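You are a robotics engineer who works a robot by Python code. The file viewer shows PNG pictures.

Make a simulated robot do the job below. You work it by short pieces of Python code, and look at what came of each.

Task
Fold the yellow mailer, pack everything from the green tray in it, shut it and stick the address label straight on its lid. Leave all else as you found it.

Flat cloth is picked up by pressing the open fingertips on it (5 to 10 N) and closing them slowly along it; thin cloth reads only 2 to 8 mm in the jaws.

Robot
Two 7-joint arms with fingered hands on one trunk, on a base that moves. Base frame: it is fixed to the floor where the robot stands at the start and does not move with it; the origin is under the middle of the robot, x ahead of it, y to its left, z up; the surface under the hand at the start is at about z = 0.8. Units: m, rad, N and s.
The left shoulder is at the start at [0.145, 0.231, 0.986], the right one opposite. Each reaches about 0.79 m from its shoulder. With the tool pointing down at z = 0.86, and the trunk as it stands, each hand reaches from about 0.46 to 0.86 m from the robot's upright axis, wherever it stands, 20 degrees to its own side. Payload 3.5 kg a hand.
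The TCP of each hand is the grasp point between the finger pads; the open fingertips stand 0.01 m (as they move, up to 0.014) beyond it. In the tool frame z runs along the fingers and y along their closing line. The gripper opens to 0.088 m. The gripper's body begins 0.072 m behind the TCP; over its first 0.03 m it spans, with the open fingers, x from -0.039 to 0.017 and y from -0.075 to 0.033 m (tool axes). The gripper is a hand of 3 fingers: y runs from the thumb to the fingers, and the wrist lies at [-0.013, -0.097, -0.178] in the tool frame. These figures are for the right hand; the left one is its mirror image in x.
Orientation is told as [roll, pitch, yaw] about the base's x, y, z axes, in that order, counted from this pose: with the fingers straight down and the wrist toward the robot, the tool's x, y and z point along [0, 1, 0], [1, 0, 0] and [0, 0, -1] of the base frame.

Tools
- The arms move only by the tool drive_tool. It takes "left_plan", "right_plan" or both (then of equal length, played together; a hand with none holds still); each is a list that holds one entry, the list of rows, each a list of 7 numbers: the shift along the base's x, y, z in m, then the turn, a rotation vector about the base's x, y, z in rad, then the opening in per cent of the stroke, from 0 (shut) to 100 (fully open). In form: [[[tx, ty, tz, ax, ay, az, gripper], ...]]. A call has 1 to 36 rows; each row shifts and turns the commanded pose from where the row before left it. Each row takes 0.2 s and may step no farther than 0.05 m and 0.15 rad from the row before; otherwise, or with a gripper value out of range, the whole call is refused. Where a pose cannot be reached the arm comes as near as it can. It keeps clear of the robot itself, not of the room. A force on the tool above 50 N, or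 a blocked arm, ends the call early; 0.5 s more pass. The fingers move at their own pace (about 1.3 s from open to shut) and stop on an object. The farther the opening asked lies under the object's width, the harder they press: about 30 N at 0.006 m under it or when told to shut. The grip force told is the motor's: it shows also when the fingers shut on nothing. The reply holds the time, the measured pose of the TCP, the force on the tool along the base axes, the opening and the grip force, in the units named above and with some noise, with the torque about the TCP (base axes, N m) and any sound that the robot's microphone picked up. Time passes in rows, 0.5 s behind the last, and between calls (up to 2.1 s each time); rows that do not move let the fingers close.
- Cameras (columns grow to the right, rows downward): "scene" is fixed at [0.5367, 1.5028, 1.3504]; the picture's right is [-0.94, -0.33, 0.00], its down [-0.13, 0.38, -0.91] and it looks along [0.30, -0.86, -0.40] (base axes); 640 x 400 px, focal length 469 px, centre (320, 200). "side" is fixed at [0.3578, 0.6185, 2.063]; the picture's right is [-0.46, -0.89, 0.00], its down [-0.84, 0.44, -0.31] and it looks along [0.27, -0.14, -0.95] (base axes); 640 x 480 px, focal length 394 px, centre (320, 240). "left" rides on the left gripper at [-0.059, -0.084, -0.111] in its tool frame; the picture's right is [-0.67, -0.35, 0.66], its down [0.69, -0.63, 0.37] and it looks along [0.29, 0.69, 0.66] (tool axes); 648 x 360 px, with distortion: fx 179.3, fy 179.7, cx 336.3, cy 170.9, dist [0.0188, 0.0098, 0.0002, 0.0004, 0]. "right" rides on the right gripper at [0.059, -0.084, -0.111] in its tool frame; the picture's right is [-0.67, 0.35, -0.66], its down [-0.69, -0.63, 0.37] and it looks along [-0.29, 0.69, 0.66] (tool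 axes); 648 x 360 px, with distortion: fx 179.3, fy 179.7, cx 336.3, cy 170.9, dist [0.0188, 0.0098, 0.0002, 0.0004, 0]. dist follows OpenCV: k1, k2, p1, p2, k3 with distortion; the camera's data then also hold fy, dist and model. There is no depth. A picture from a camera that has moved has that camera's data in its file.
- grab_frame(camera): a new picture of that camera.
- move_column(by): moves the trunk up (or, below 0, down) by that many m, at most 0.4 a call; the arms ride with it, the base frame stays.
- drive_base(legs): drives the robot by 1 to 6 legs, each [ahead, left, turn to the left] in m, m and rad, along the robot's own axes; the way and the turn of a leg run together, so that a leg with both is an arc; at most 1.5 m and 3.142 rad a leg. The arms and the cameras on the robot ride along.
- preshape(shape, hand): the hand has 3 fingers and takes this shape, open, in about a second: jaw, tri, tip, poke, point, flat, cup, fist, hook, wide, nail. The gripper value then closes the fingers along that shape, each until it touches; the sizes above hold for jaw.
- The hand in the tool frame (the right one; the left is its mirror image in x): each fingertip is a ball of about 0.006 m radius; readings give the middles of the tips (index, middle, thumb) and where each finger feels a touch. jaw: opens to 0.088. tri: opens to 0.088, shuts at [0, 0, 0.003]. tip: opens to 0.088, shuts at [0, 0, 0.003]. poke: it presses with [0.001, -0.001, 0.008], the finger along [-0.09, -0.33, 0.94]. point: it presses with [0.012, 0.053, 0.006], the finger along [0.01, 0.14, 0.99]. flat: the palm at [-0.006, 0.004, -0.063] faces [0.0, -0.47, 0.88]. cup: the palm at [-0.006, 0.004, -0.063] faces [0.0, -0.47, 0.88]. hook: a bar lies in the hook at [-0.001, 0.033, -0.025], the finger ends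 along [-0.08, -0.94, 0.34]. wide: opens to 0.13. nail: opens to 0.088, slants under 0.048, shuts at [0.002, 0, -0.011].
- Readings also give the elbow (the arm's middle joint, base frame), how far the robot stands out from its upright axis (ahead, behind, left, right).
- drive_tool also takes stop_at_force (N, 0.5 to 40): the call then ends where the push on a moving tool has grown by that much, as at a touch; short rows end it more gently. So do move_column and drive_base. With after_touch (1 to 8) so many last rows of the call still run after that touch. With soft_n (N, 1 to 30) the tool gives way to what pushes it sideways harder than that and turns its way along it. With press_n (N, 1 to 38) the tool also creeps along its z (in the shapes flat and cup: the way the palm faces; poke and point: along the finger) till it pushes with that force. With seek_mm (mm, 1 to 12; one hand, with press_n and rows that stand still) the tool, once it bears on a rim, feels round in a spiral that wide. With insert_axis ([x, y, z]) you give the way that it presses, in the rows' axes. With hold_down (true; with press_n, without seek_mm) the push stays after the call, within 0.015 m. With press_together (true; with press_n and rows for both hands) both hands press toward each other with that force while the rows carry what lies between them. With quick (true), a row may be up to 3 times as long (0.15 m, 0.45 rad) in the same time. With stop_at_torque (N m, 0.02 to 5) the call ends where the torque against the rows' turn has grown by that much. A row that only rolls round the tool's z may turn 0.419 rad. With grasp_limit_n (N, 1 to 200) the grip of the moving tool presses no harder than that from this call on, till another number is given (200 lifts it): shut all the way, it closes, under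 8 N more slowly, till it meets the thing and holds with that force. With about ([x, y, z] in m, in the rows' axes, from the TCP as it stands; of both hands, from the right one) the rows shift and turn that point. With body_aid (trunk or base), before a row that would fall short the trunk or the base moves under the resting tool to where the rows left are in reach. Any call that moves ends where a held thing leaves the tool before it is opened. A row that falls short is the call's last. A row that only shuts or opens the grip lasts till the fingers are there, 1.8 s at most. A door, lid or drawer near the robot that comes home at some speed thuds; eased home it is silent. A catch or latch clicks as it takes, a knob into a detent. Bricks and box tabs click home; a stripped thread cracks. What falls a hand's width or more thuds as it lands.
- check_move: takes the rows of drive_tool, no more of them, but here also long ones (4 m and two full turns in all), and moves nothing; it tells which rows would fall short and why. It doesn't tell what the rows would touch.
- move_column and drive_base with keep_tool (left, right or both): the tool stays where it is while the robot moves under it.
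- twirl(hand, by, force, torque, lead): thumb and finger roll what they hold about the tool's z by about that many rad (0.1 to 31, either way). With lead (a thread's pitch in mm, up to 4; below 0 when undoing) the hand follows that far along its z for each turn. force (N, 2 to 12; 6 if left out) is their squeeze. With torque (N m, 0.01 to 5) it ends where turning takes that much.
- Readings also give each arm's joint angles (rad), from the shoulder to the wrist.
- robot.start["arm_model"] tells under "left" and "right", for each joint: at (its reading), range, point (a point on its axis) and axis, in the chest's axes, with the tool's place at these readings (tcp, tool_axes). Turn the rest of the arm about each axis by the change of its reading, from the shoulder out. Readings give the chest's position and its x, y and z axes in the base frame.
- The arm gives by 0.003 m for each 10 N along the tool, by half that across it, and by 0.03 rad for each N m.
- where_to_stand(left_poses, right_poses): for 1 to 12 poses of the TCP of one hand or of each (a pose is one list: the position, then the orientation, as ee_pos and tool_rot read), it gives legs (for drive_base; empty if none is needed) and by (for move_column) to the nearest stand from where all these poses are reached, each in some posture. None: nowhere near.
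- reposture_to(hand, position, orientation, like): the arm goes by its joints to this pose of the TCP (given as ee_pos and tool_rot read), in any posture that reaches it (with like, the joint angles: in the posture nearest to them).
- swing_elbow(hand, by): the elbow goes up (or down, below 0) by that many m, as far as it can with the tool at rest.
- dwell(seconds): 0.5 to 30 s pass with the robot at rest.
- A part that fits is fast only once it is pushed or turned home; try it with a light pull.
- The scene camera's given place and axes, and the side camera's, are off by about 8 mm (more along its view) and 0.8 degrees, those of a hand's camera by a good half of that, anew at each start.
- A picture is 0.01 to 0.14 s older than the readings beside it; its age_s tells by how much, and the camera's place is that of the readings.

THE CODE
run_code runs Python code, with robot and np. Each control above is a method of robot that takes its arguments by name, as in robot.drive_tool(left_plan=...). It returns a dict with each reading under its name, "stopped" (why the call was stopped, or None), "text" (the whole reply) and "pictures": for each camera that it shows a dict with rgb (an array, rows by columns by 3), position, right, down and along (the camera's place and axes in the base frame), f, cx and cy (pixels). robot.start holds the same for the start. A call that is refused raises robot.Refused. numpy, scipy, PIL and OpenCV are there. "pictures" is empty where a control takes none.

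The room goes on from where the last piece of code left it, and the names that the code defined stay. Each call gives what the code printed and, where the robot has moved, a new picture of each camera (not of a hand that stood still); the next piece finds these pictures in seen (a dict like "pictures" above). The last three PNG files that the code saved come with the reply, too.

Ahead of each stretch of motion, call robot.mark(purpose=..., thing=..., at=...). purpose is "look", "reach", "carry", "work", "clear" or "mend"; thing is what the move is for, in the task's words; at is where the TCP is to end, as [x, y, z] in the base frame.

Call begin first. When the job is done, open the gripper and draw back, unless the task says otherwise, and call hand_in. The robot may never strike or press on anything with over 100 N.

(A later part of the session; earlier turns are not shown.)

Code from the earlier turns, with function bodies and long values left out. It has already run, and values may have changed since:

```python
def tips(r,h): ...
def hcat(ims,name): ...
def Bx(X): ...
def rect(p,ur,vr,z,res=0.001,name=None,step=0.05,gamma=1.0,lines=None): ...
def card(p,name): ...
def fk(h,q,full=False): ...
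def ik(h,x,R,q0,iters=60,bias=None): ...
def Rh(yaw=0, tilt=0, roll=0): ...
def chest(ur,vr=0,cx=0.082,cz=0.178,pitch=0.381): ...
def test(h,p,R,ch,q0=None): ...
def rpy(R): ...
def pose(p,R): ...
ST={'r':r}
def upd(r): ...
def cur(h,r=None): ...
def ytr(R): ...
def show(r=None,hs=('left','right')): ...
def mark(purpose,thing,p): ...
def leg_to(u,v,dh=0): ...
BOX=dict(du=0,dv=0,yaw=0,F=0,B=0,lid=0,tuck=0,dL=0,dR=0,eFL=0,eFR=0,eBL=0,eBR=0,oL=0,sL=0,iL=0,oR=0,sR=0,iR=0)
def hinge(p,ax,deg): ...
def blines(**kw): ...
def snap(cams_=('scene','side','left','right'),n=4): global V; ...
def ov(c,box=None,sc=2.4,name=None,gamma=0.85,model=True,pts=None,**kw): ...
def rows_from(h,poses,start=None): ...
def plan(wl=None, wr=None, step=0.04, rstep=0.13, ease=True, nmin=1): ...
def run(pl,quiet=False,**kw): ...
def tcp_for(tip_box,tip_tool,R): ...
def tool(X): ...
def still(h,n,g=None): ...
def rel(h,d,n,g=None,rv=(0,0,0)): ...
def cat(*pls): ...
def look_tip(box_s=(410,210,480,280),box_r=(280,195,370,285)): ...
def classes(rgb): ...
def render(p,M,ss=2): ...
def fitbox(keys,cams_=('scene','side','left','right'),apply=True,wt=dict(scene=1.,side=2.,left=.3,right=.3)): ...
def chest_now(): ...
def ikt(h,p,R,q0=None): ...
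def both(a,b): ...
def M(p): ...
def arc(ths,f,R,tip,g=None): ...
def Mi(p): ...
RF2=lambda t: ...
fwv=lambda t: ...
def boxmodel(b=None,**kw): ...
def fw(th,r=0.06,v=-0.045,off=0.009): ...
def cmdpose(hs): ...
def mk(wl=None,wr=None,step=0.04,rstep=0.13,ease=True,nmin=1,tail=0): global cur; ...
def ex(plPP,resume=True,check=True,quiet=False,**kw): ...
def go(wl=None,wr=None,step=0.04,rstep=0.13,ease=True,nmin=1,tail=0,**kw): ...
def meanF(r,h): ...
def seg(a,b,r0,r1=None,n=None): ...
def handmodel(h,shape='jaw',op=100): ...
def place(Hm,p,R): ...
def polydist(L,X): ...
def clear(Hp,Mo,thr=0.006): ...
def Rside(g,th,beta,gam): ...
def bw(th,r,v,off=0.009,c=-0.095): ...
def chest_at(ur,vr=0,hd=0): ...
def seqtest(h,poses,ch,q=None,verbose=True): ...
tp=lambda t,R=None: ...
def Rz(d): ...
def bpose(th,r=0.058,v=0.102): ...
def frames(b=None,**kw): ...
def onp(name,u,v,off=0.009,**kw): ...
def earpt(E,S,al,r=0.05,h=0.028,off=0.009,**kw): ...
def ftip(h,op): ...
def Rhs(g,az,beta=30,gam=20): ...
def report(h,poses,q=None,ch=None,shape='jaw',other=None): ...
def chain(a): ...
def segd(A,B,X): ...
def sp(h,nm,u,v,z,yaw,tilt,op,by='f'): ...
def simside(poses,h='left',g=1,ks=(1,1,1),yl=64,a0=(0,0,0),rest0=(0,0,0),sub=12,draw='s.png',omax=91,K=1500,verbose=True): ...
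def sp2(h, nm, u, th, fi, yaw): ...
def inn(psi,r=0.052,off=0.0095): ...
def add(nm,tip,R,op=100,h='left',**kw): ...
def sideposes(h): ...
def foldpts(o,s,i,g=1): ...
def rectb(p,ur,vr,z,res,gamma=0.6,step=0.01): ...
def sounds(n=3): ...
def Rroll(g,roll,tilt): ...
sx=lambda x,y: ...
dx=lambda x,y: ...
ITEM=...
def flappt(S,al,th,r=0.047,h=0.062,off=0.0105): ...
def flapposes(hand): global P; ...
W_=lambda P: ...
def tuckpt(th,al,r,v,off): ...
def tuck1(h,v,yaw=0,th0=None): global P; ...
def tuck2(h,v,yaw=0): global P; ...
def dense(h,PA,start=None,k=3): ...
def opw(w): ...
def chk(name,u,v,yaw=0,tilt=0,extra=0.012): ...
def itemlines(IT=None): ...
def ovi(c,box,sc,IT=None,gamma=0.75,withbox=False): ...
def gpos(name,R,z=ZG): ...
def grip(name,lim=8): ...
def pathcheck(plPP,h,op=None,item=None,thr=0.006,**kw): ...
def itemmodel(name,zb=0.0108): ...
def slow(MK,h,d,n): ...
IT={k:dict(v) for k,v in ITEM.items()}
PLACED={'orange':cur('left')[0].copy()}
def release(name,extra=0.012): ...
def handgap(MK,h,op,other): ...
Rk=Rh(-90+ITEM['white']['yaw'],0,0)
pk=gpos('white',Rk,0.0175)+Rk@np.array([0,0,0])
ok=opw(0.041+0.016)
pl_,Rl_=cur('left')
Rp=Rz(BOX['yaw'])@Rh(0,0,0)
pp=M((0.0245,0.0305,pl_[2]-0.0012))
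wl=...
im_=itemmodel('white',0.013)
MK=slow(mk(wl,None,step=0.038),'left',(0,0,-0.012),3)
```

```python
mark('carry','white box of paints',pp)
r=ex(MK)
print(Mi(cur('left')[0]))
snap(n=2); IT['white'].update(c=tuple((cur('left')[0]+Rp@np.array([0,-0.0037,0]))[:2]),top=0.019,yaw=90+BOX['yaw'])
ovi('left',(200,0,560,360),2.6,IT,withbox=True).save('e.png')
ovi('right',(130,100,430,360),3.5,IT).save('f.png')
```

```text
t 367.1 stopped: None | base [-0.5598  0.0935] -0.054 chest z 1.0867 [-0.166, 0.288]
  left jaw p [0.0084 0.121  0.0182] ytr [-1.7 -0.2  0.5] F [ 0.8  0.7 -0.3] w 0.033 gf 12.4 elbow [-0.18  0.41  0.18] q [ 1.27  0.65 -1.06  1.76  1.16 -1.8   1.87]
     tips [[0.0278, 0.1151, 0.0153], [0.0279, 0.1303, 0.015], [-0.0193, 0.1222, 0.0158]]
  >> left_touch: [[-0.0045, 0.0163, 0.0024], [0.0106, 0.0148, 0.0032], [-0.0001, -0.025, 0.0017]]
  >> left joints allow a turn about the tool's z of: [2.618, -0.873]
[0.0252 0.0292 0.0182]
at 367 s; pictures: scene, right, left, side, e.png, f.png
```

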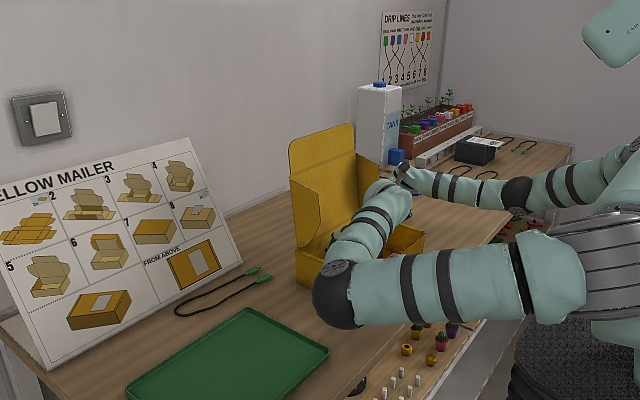

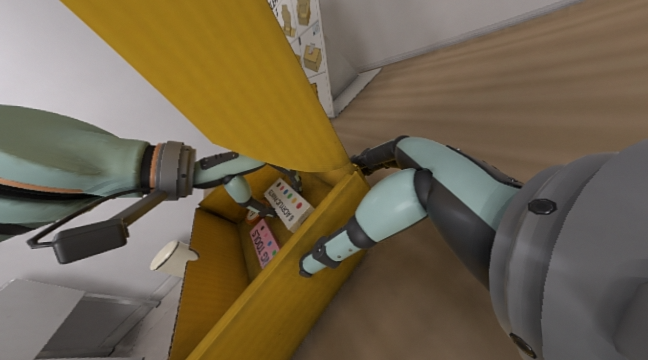

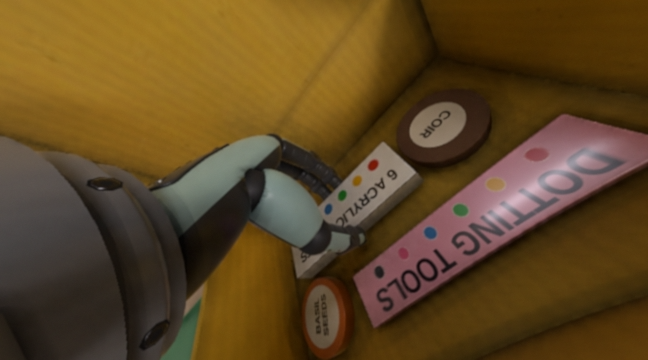

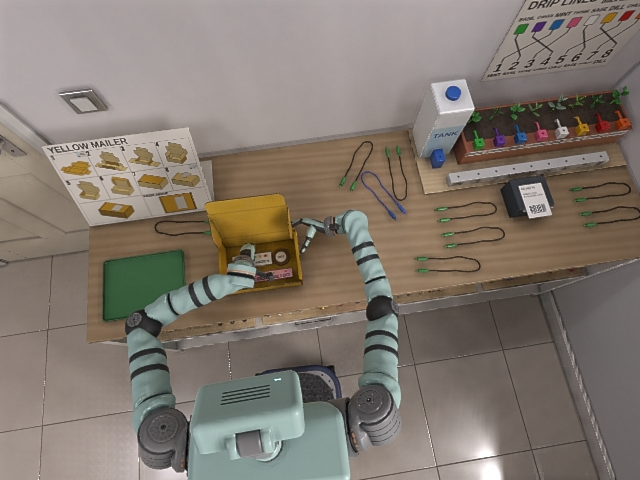

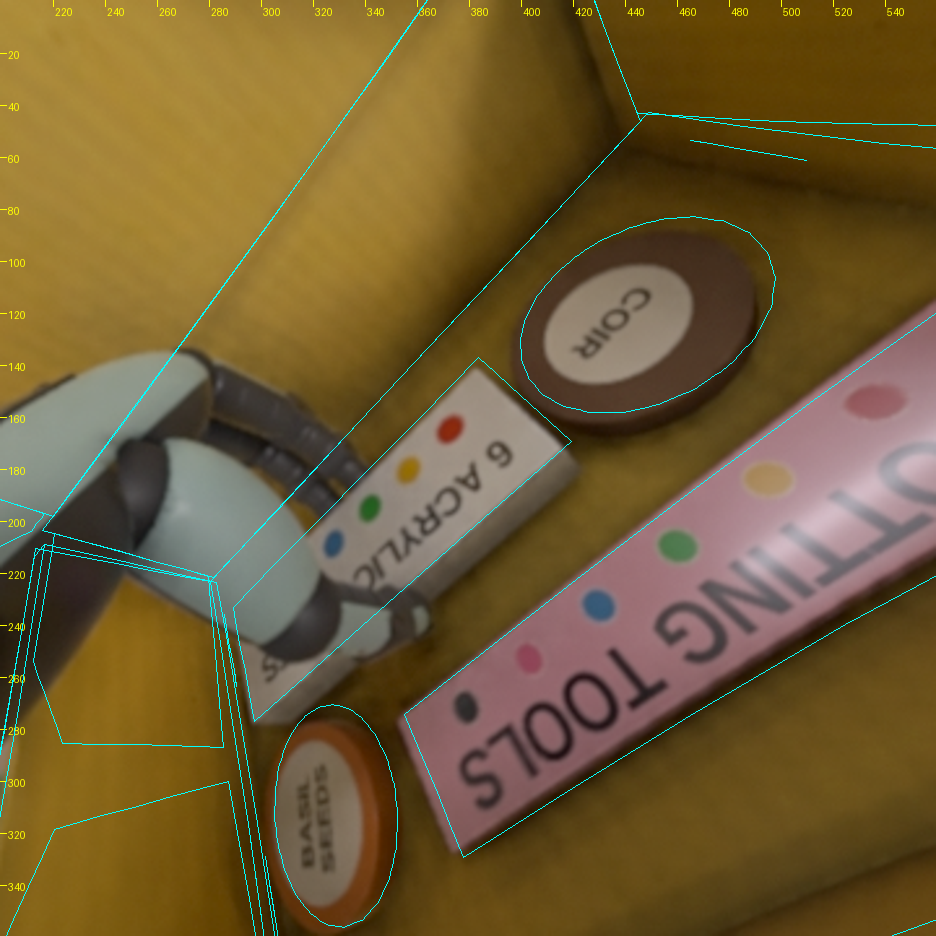

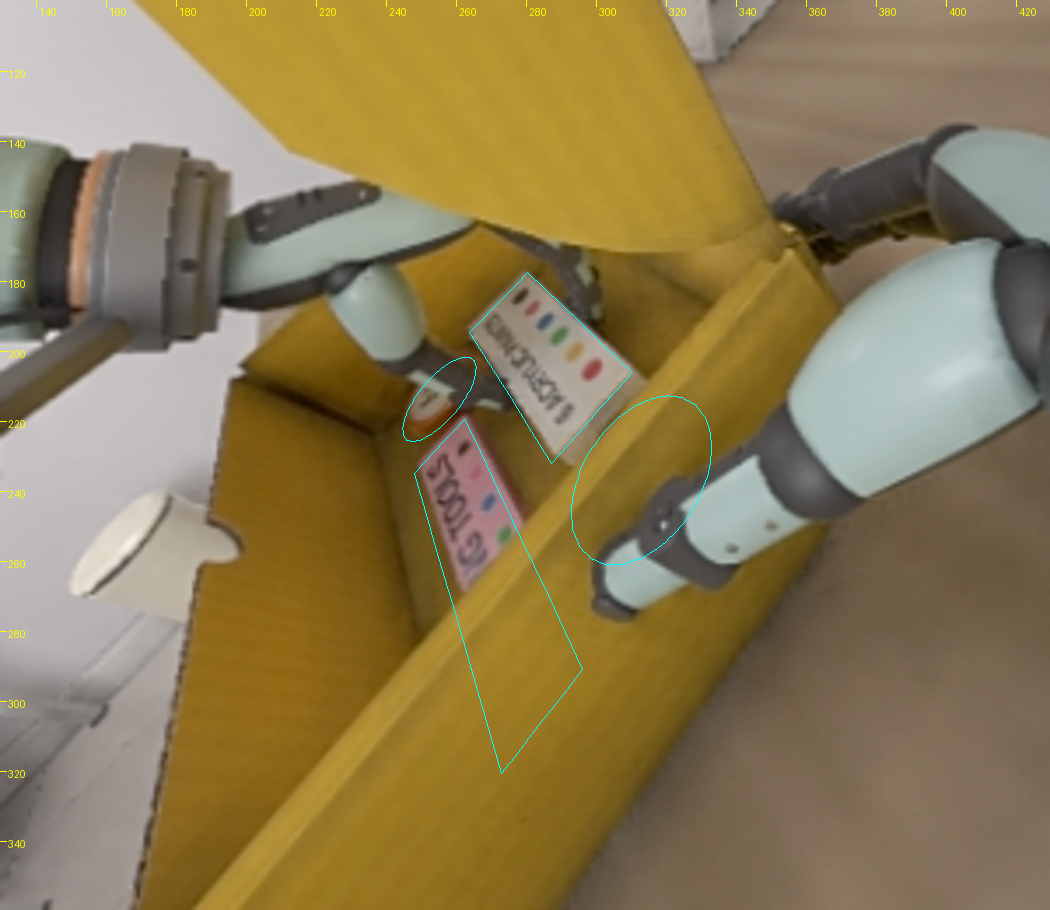

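```python
mark('carry','white box of paints',cur('left')[0]+[0,0.002,-0.0015])
r=run(rel('left',(0,0.002,-0.0017),1),quiet=True); print(meanF(r,'left'),cur('left')[0])
r=release('white',0.012)
snap(n=3); fitbox(['du','dv','yaw','lid'],('scene','side','right'),apply=False)
hcat([ovi('side',(190,170,330,310),4.5,IT,withbox=True), ovi('scene',(270,110,440,320),3.2,IT,withbox=True)],'a.png')
show()
```

```text
[ 0.2842 -0.5378  1.2   ] [0.0089 0.123  0.0174]
fit {'du': -0.0123, 'dv': 0.093, 'yaw': 0.0, 'lid': -0.8414} cost 5383 -> 3631
t 368.8 stopped: None | base [-0.5598  0.0935] -0.054 chest z 1.0867 [-0.166, 0.288]
  left jaw p [0.01   0.1231 0.0158] ytr [-1.8 -0.2  0.5] F [ 0.6 -0.3 -0.3] w 0.0533 gf 0.0 elbow [-0.18  0.41  0.18] q [ 1.27  0.66 -1.06  1.77  1.16 -1.8   1.86]
     tips [[0.0415, 0.1163, 0.0124], [0.0418, 0.132, 0.0128], [-0.0253, 0.1251, 0.0139]]
  right jaw p [ 0.0374 -0.0159  0.0557] ytr [ -1.9 -34.2  71.2] F [ 0.2  1.1 -0.3] w 0.0879 gf 0.1 elbow [-0.24 -0.24  0.13] q [ 1.07  0.48 -0.35  0.85  2.37 -1.6   0.56]
     tips [[0.0774, 0.0114, 0.0507], [0.0772, 0.0104, 0.0373], [-0.0054, -0.0402, 0.0642]]
  >> left_mean force: [0.07, -0.47, 0.88]
  >> right_mean force: [-0.23, 0.12, -0.02]
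  >> left joints allow a turn about the tool's z of: [2.618, -0.873]
at 369 s; pictures: scene, left, side, a.png
```

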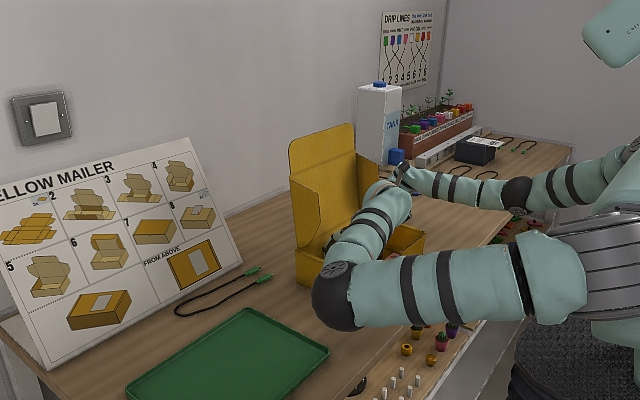

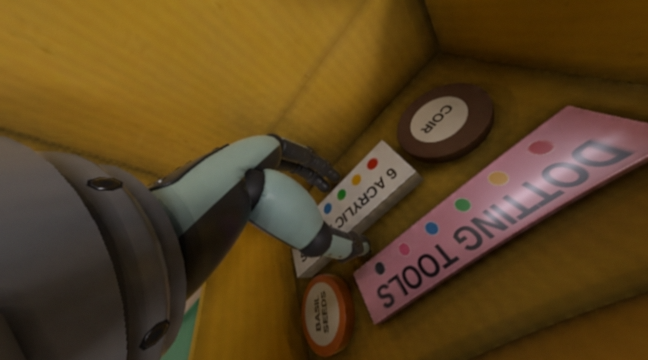

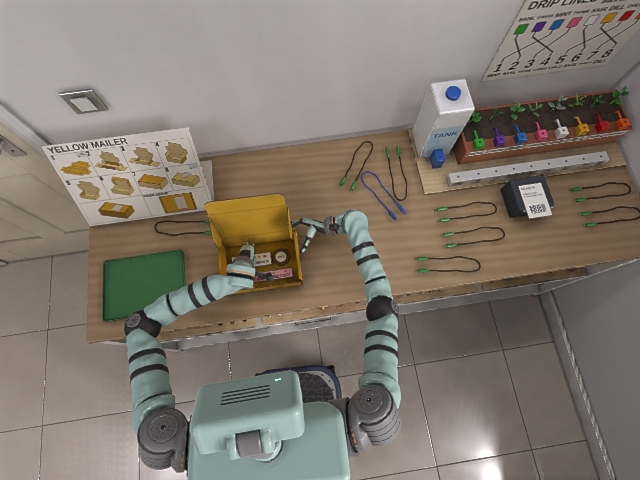

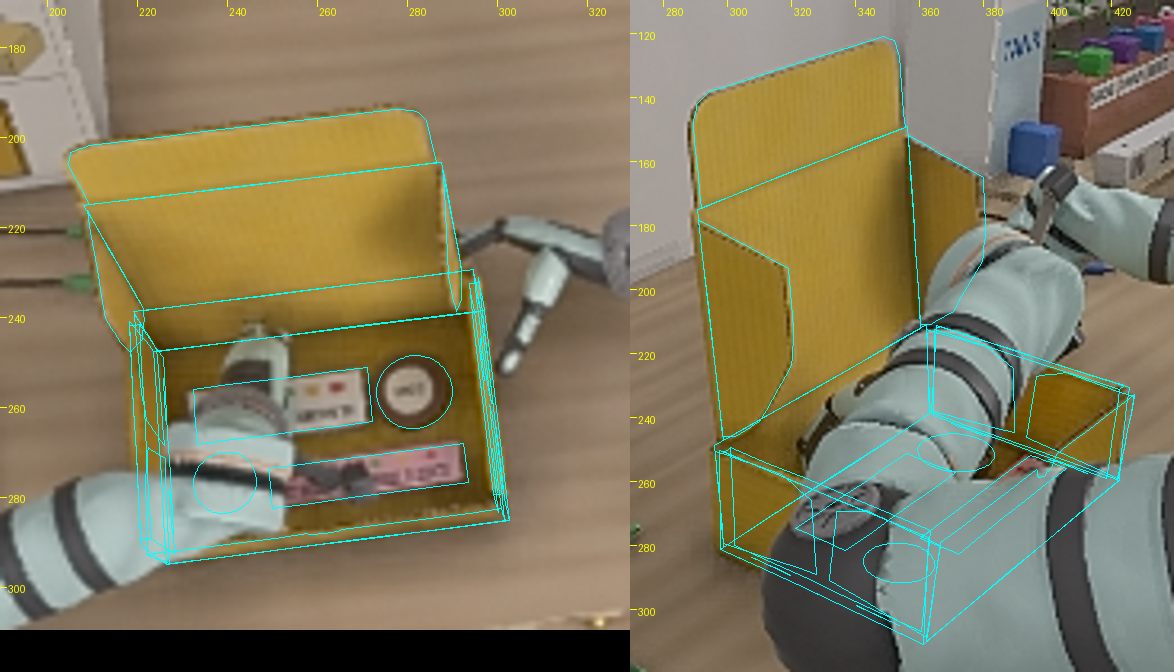

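```python
BOX.update(du=-0.0165,dv=0.096,yaw=-1.4,lid=-1.6)
VT=-0.070; RT=0.044
def Rt(tilt): return Rz(BOX['yaw'])@Rh(0,tilt,0)
def pinchpose(th,al,lead,op=3,nm=None):
    R=Rt(BOX['B']-90+th+al+lead)
    return (nm or 't%d'%al,tcp_for(tuckpt(th,al,RT,VT,0.0015),(0.001,0,0.0028),R),R,op,dict(lid=th,tuck=al))
def pushpose(th,al,tilt,op,r,nm=None):
    R=Rt(tilt); return (nm or 'p%d'%th,tcp_for(tuckpt(th,al,r,VT,0.0085),ftip('left',op),R),R,op,dict(lid=th,tuck=al))
def stage1():
    t0=BOX['lid']
    return [pinchpose(t0+a,al,ld) for a,al,ld in((0,0,20),(2,15,20),(4,35,14),(6,60,3),(9,80,-5),(12,96,-10))]
def stage2():
    return [pushpose(16,95,78,35,0.043),pushpose(24,95,62,70,0.041),pushpose(33,95,50,100,0.040),pushpose(48,96,42,100,0.039),pushpose(62,97,36,100,0.038),pushpose(72,97,33,100,0.037),pushpose(79,95,32,100,0.037)]
S1=stage1(); S2=stage2()
pl_,Rl_=cur('left'); p0=S1[0][1]; R0_=S1[0][2]
PA=[('up',pl_+[-0.003,-0.003,0.050],Rl_,opw(0.053),{}),('up2',M((-0.005,-0.010,0.170)),Rt(4),55,{}),('up3',M((0.020,-0.055,0.300)),Rt(10),50,{}),('over',p0+[-0.016,0,0.052],R0_,45,{}),('pre',p0+[-0.002,0,0.018],R0_,35,{}),('at',p0,R0_,30,{})]
Hr=place(handmodel('right','jaw',100),cur('right')[0]+[-0.002,-0.002,0],cur('right')[1])
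q=report('left',dense('left',PA,k=2)+S1+S2,other=Hr)
def longrows(h,PL):
    c0=cmdpose([h])[h]; return rows_from(h,[(p,R,op) for nm,p,R,op,kw in PL],c0)
print(robot.check_move(left_plan=[longrows('left',PA+S1+S2)])['text'])
```

```text
. p [0.008 0.122 0.041] e 0.0 [ 1.3   0.67 -1.04  1.8   1.23 -1.86  1.88] elb [-0.18  0.41  0.19] m 0.72 {}  hands 92
up p [0.007 0.12  0.066] e 0.0 [ 1.35  0.68 -1.01  1.82  1.31 -1.92  1.91] elb [-0.17  0.41  0.21] m 0.7 {}  hands 96
  . p [-0.007  0.103  0.118] e 0.0 [ 1.45  0.67 -0.99  1.88  1.45 -2.07  2.05] elb [-0.16  0.39  0.23] m 0.64 {}  hands 109
up2 p [-0.022  0.086  0.17 ] e 0.0 [ 1.58  0.66 -0.98  1.91  1.6  -2.2   2.18] elb [-0.15  0.38  0.27] m 0.61 {}  hands 142
  . p [-0.01   0.063  0.235] e 0.0 [ 1.73  0.61 -0.95  1.79  1.69 -2.25  2.17] elb [-0.15  0.35  0.31] m 0.61 {}  hands 185
up3 p [0.002 0.041 0.3  ] e 0.0 [ 1.87  0.55 -0.91  1.63  1.72 -2.29  2.11] elb [-0.15  0.32  0.35] m 0.58 {}  hands 199
  . p [0.039 0.031 0.314] e 0.0 [ 1.87  0.47 -0.86  1.45  1.56 -2.2   1.93] elb [-0.15  0.3   0.34] m 0.66 {}  hands 200
over p [0.076 0.022 0.327] e 0.0 [ 1.9   0.4  -0.82  1.24  1.4  -2.06  1.73] elb [-0.15  0.28  0.35] m 0.8 {}  hands 204
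  . p [0.083 0.022 0.31 ] e 0.0 [ 1.87  0.4  -0.84  1.25  1.36 -2.02  1.71] elb [-0.15  0.28  0.34] m 0.8 {}  hands 194
pre p [0.09  0.022 0.293] e 0.0 [ 1.84  0.39 -0.85  1.24  1.32 -1.98  1.69] elb [-0.15  0.28  0.33] m 0.8 {}  hands 185
  . p [0.091 0.022 0.284] e 0.0 [ 1.82  0.39 -0.86  1.25  1.3  -1.96  1.7 ] elb [-0.15  0.28  0.32] m 0.8 {}  hands 180
at p [0.092 0.022 0.275] e 0.0 [ 1.8   0.4  -0.87  1.26  1.29 -1.95  1.7 ] elb [-0.15  0.28  0.32] m 0.8 {}  hands 176
t0 p [0.092 0.022 0.275] e 0.0 [ 1.8   0.4  -0.87  1.26  1.29 -1.95  1.7 ] elb [-0.15  0.28  0.32] m 0.8 {'index-tuck': 1, 'middle-tuck': 1, 'thumb-tuck': -2}  hands 180
t15 p [0.073 0.023 0.276] e 0.0 [ 1.73  0.47 -0.97  1.59  1.04 -1.97  1.91] elb [-0.14  0.31  0.3 ] m 0.87 {'index-tuck': 1, 'middle-tuck': 1, 'thumb-tuck': -2}  hands 175
t35 p [0.051 0.023 0.27 ] e 0.0 [ 1.66  0.5  -1.1   1.79  0.75 -2.05  2.1 ] elb [-0.14  0.32  0.28] m 0.72 {'index-tuck': 1, 'middle-tuck': 1, 'thumb-tuck': -1}  hands 165
t60 p [0.03  0.024 0.255] e 0.0 [ 1.59  0.49 -1.26  1.88  0.43 -2.14  2.26] elb [-0.15  0.33  0.25] m 0.63 {'index-tuck': 1, 'middle-tuck': 1, 'thumb-tuck': -2}  hands 150
t80 p [0.016 0.024 0.238] e 0.0 [ 1.53  0.46 -1.42  1.84  0.13 -2.22  2.4 ] elb [-0.15  0.32  0.22] m 0.6 {'index-tuck': 1, 'middle-tuck': 1, 'thumb-tuck': -2}  hands 134
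t96 p [0.007 0.024 0.222] e 0.0 [ 1.49  0.41 -1.54  1.71 -0.11 -2.29  2.54] elb [-0.16  0.32  0.2 ] m 0.46 {'index-tuck': 1, 'middle-tuck': 1, 'thumb-tuck': -2}  hands 96
p16 p [-0.012  0.024  0.204] e 0.0 [ 1.43  0.41 -1.45  1.87  0.05 -2.3   2.43] elb [-0.16  0.32  0.19] m 0.56 {'index-tuck': 1, 'middle-tuck': 1}  hands 123
p24 p [-0.043  0.025  0.182] e 0.0 [ 1.33  0.37 -1.3   2.02  0.27 -2.37  2.29] elb [-0.17  0.32  0.16] m 0.49 {'index-tuck': 2, 'middle-tuck': 1}  hands 108
p33 p [-0.076  0.025  0.162] e 0.0 [ 1.2   0.28 -1.17  2.11  0.42 -2.49  2.21] elb [-0.2   0.31  0.12] m 0.37 {'index-tuck': 2, 'middle-tuck': 1}  hands 122
p48 p [-0.108  0.026  0.134] e 0.0 [ 1.07  0.2  -1.13  2.16  0.48 -2.59  2.19] elb [-0.22  0.3   0.09] m 0.27 {'index-tuck': 2, 'middle-tuck': 1}  hands 122
p62 p [-0.127  0.027  0.103] e 0.0 [ 0.97  0.16 -1.13  2.17  0.5  -2.62  2.2 ] elb [-0.25  0.29  0.06] m 0.24 {'index-tuck': 2, 'middle-tuck': 1}  hands 108
p72 p [-0.135  0.027  0.079] e 0.0 [ 0.93  0.16 -1.16  2.15  0.51 -2.6   2.22] elb [-0.26  0.3   0.05] m 0.26 {'index-tuck': 2, 'middle-tuck': 1}  hands 101
p79 p [-0.139  0.027  0.06 ] e 0.0 [ 0.92  0.18 -1.19  2.14  0.49 -2.57  2.24] elb [-0.26  0.3   0.05] m 0.29 {'index-tuck': 2, 'middle-tuck': 1}  hands 99
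every row is in reach
left fingertips at the last pose, as now bent (base frame): [[0.617, 0.603, 0.875], [0.622, 0.618, 0.875], [0.565, 0.628, 0.84]]
at 369 s; pictures: scene, side
```

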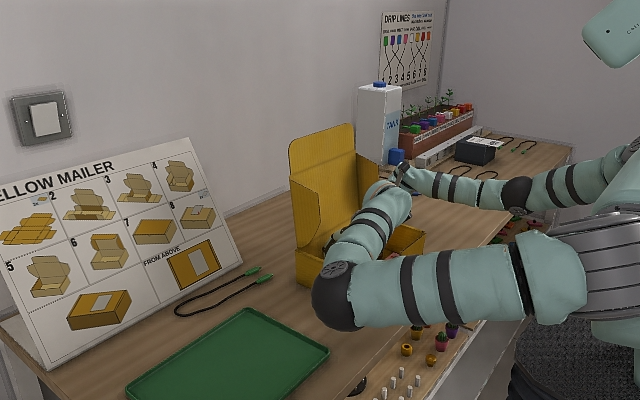

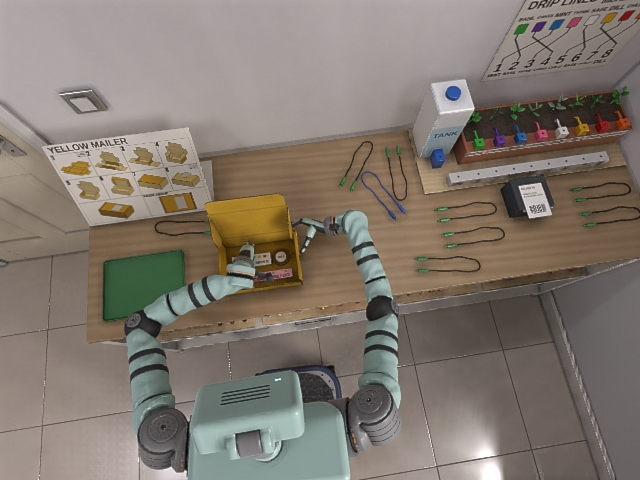

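```python
MK=mk(W_(PA),None,step=0.04); pathcheck(MK,'left',thr=0.008)
mark('reach','mailer: tuck flap',p0)
r=ex(MK)
snap(n=4); fitbox(['du','dv','yaw','lid'],('scene','side','left'),apply=False)
hcat([ovi('side',(190,170,330,310),4.5,IT,withbox=True), ovi('scene',(270,90,440,320),3.2,IT,withbox=True)],'a.png')
ov('left',None,2.2,'b.png')
```

```text
0 [0.024 0.028 0.036] {'index-B': 7}
1 [0.022 0.024 0.071] 
2 [0.014 0.015 0.105] 
3 [0.001 0.002 0.138] 
4 [-0.005 -0.01   0.171] 
5 [-0.003 -0.022  0.208] 
6 [ 0.003 -0.035  0.247] 
7 [ 0.011 -0.047  0.281] 
8 [ 0.023 -0.057  0.303] 
9 [ 0.058 -0.067  0.32 ] 
10 [ 0.093 -0.071  0.327] 
11 [ 0.108 -0.071  0.295] 
12 [ 0.11  -0.071  0.275] 
t 372.0 stopped: None | base [-0.5598  0.0935] -0.054 chest z 1.0874 [-0.166, 0.288]
  left jaw p [0.0902 0.0226 0.2758] ytr [-1.1 13.2  0. ] F [ 0.3  0.2 -0.5] w 0.0276 gf 0.0 elbow [-0.16  0.29  0.33] q [ 1.83  0.42 -0.92  1.27  1.32 -1.93  1.72]
     tips [[0.1077, 0.0169, 0.2767], [0.1093, 0.0314, 0.2773], [0.0733, 0.0226, 0.2701]]
  >> left joints allow a turn about the tool's z of: [1.745, -0.873]
fit {'du': -0.0161, 'dv': 0.095, 'yaw': -2.3938, 'lid': -1.1032} cost 5849 -> 5692
at 372 s; pictures: scene, left, side, a.png, b.png
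```

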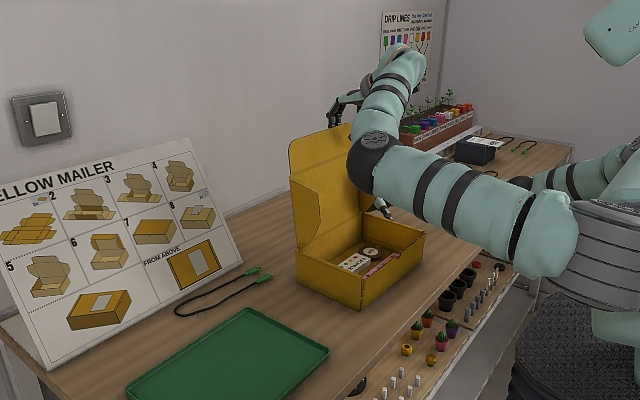

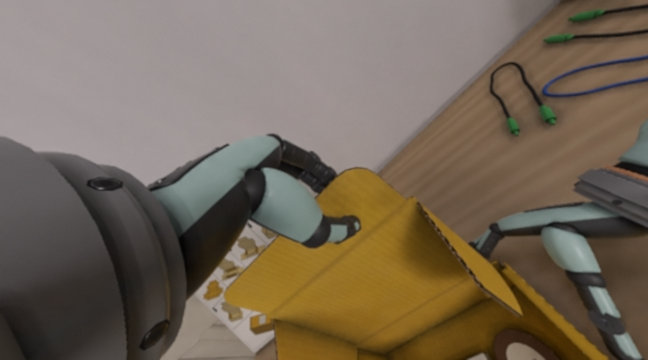

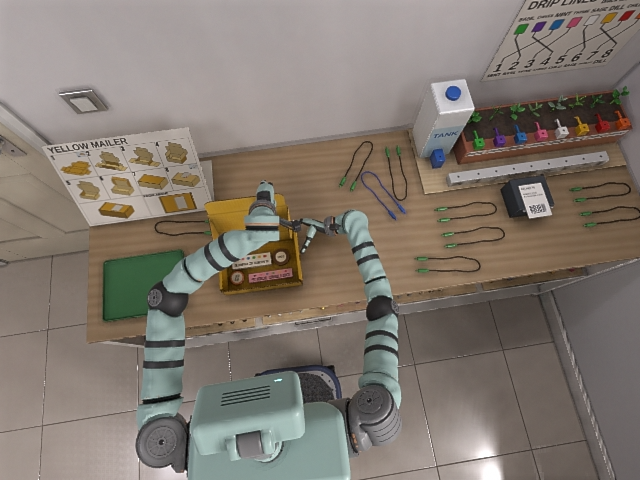

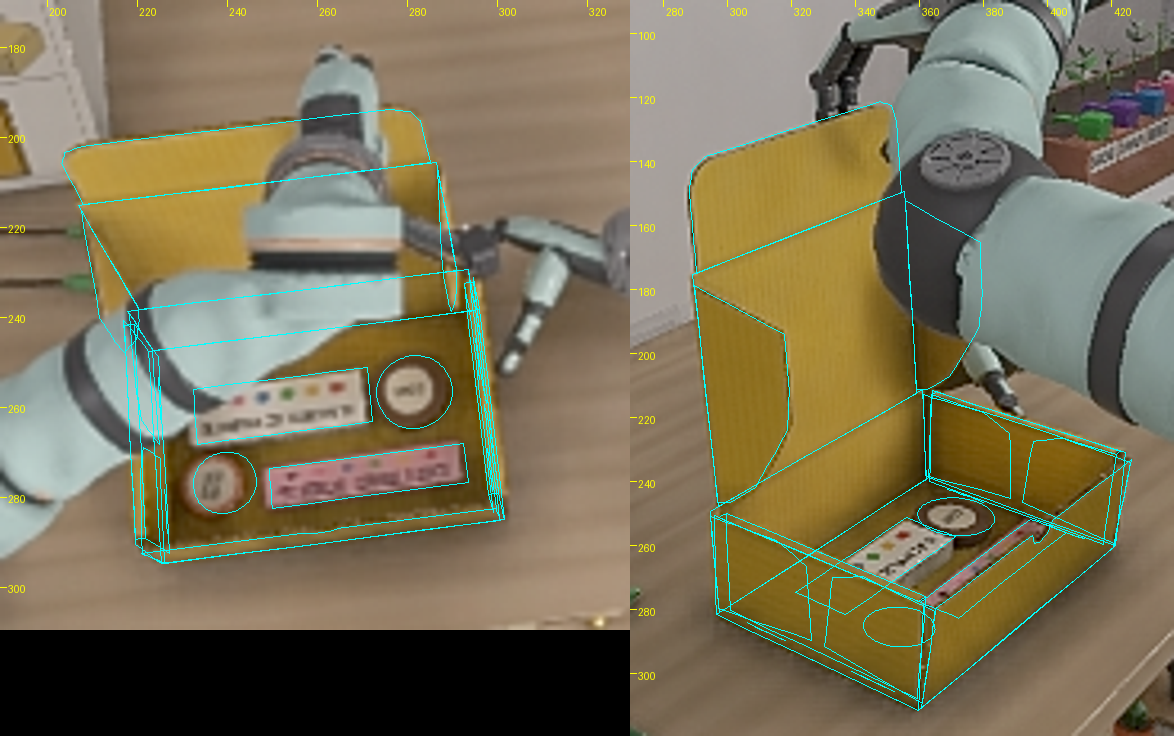

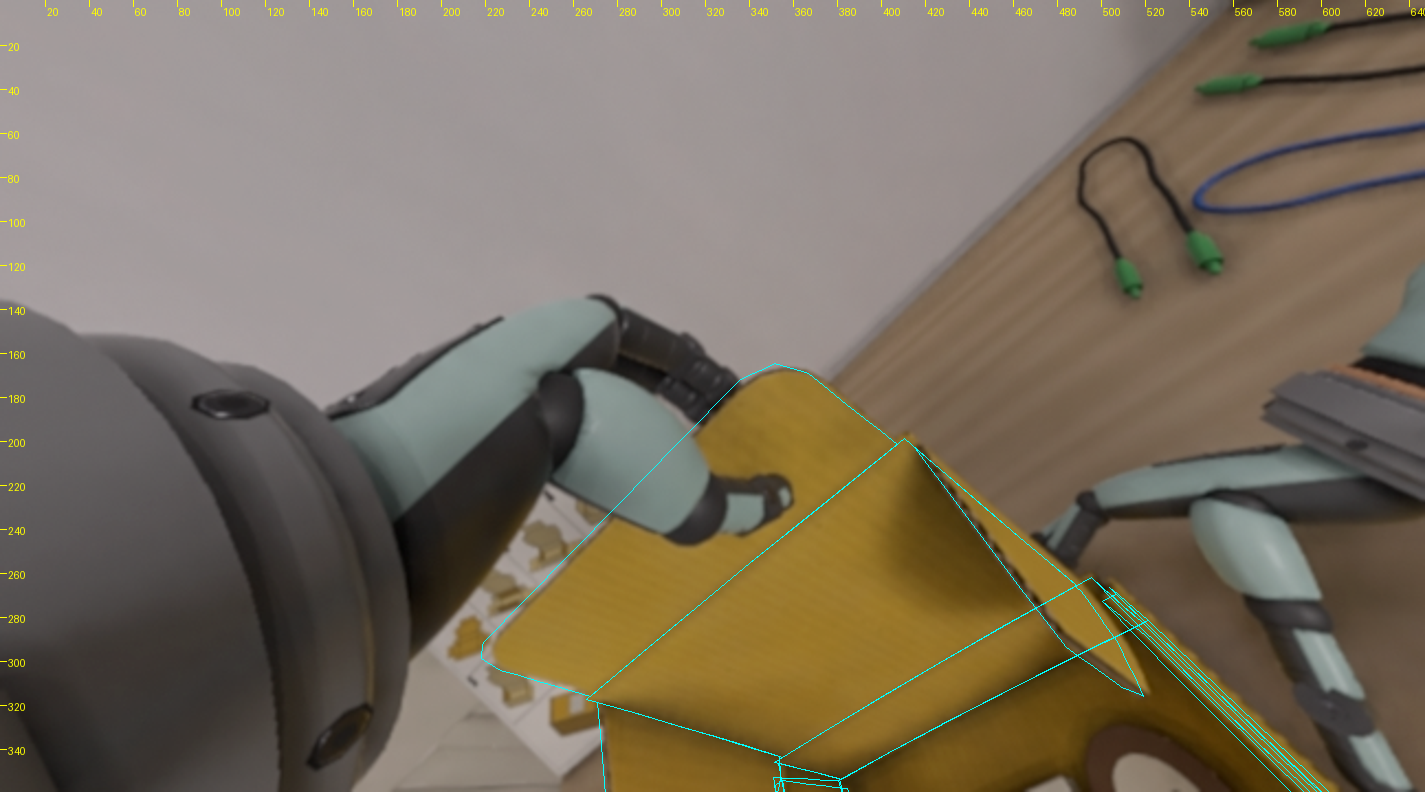

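```python
BOX.update(du=-0.0163,dv=0.0955,yaw=-1.8,lid=-1.3)
mark('work','mailer: tuck flap',S1[-1][1])
r=run(both(still('left',3,0),rel('right',(-0.003,-0.0005,0),3)),grasp_limit_n=200)
S1=stage1(); pc=cur('left')[0]; print('offset to plan',(pc-S1[0][1]).round(4))
assert ST['r']['left_finger_force']>15
r=go([(p,R,0) for nm,p,R,op,kw in S1[1:3]],None,step=0.008,rstep=0.08,tail=2)
snap(n=2)
kw=S1[2][4]
hcat([ov('side',(190,170,330,310),4.5,**kw), ov('scene',(270,90,440,320),3.2,**kw)],'a.png')
ov('left',None,2.0,'b.png',**kw)
```

```text
t 373.9 stopped: None | base [-0.5598  0.0935] -0.054 chest z 1.0874 [-0.166, 0.288]
  left jaw p [0.0892 0.0228 0.276 ] ytr [-1.1 13.2  0. ] F [0.3 0.2 0.1] w 0.0003 gf 29.5 elbow [-0.15  0.29  0.33] q [ 1.83  0.42 -0.92  1.27  1.32 -1.93  1.72]
     tips [[0.0927, 0.0173, 0.2738], [0.0926, 0.032, 0.2739], [0.0837, 0.0225, 0.2735]]
  right jaw p [ 0.0342 -0.0148  0.054 ] ytr [ -1.9 -34.2  71.2] F [0.7 0.  0.4] w 0.0879 gf 0.1 elbow [-0.24 -0.25  0.13] q [ 1.05  0.48 -0.35  0.88  2.37 -1.59  0.56]
     tips [[0.0753, 0.013, 0.049], [0.074, 0.0115, 0.0356], [-0.0086, -0.0391, 0.0625]]
  >> left_touch: [[-0.0049, 0.001, 0.0017], [0.0092, -0.0005, 0.002], [0.0003, -0.0028, 0.0021]]
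  >> left joints allow a turn about the tool's z of: [1.745, -0.873]
  >> right joints allow a turn about the tool's z of: [1.396, -0.524]
offset to plan [-0.0013  0.0017  0.0005]
t 376.6 stopped: None | base [-0.5598  0.0935] -0.054 chest z 1.0872 [-0.166, 0.288]
  left jaw p [0.0472 0.0218 0.2717] ytr [-1.9 46.3 -0.1] F [-1.6 -0.6  5.3] w 0.0 gf 29.7 elbow [-0.15  0.33  0.28] q [ 1.66  0.5  -1.09  1.79  0.74 -2.04  2.09]
     tips [[0.0523, 0.0164, 0.2722], [0.0532, 0.0307, 0.272], [0.0445, 0.0212, 0.2681]]
  >> left_mean force: [-1.44, 0.47, 5.79]
  >> left_touch: [[-0.005, 0.001, 0.0008], [0.0094, 0.0009, 0.0028], [-0.0004, -0.0028, 0.0031]]
  >> right_mean force: [1.16, -0.59, -0.61]
  >> right_touch: [[0.0049, 0.0463, 0.0047], [-0.0092, 0.0458, 0.0057], -]
  >> left joints allow a turn about the tool's z of: [5.585, -1.222]
at 377 s; pictures: scene, right, left, side, a.png, b.png
```

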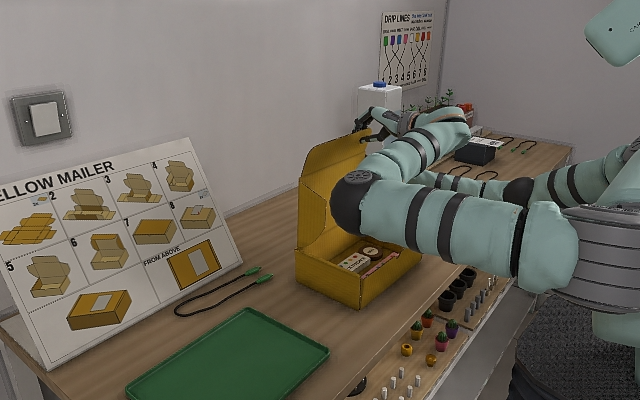

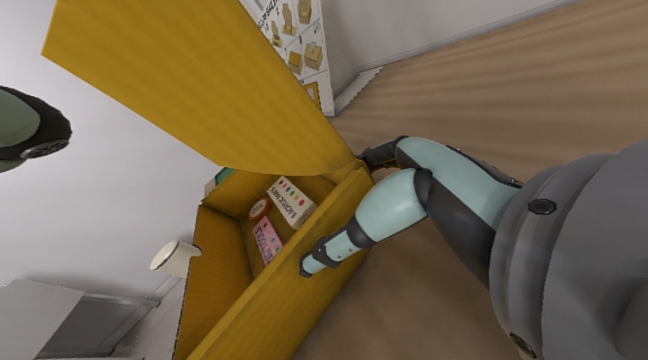

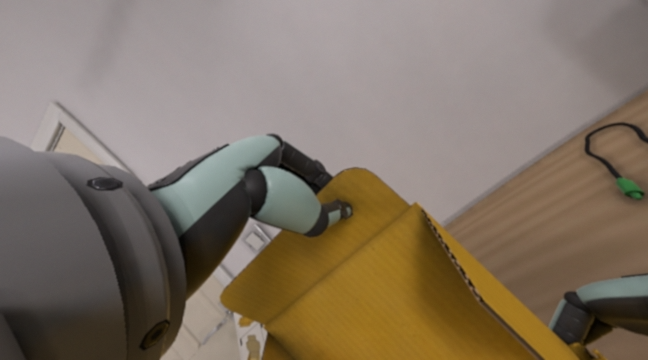

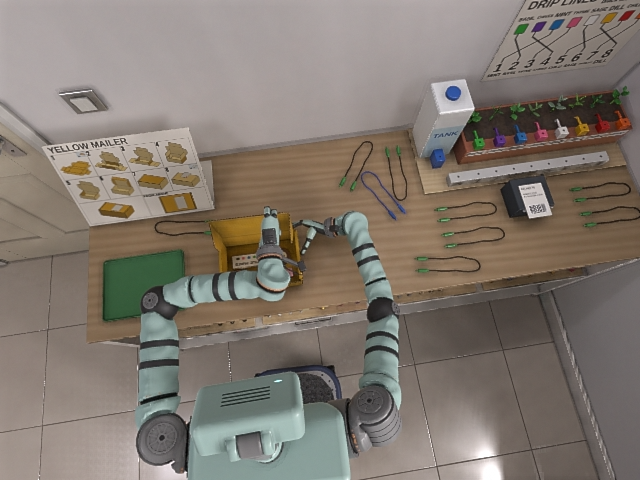

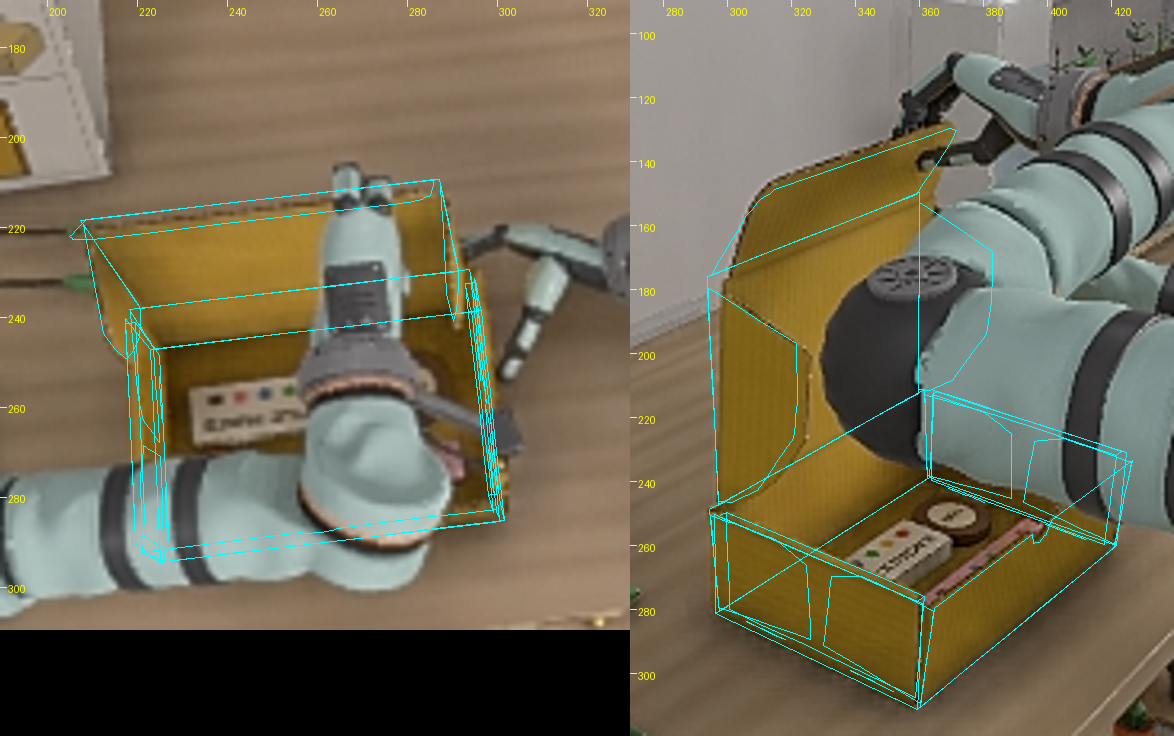

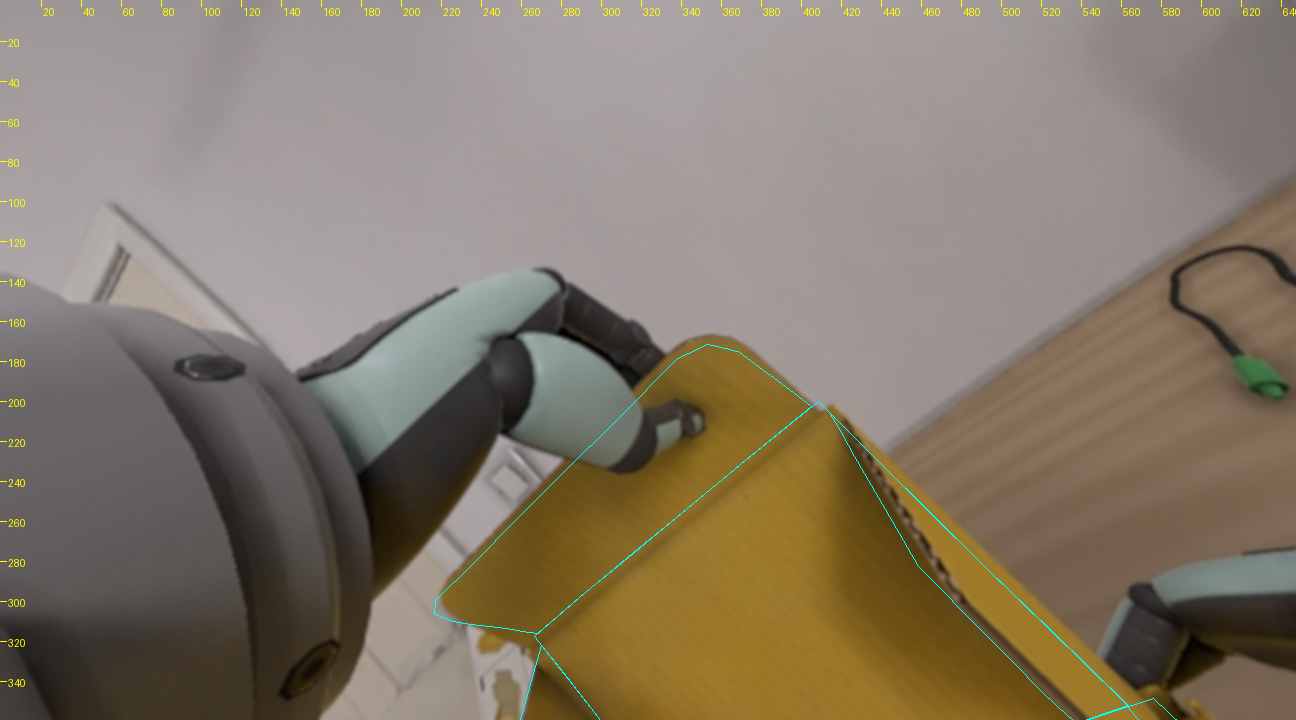

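```python
mark('work','mailer: tuck flap',S1[-1][1])
r=go([(p,R,0) for nm,p,R,op,kw in S1[3:]],None,step=0.009,rstep=0.08,tail=2)
snap(n=3)
BOX.update(S1[-1][4])
fitbox(['du','dv','yaw','lid','tuck'],('scene','side','left','right'),apply=False)
hcat([ov('side',(190,170,330,310),4.5), ov('scene',(270,90,440,320),3.2)],'a.png')
ov('left',None,2.0,'b.png'); ov('right',None,2.0,'c.png')
```

```text
t 379.5 stopped: None | base [-0.5598  0.0935] -0.054 chest z 1.0858 [-0.166, 0.288]
  left jaw p [0.0053 0.0241 0.224 ] ytr [-2.  92.3  0.1] F [-1.3 -0.8  6.6] w 0.0 gf 29.7 elbow [-0.16  0.32  0.21] q [ 1.51  0.41 -1.56  1.71 -0.11 -2.3   2.57]
     tips [[0.0065, 0.0188, 0.2273], [0.0088, 0.0331, 0.2271], [0.0064, 0.0232, 0.2182]]
  >> left_mean force: [-1.25, -1.1, 5.79]
  >> left_touch: [[-0.0046, 0.0011, 0.002], [0.0087, 0.0009, 0.0039], [-0.0004, -0.0032, 0.001]]
  >> right_mean force: [1.78, -0.34, 0.07]
  >> right_touch: [[0.0049, 0.0463, 0.0046], -, -]
  >> left joints allow a turn about the tool's z of: [2.269, -1.047]
fit {'du': -0.0122, 'dv': 0.0915, 'yaw': -1.3465, 'lid': 12.5476, 'tuck': 91.6787} cost 6176 -> 4888
at 380 s; pictures: scene, left, side, a.png, b.png, c.png
```

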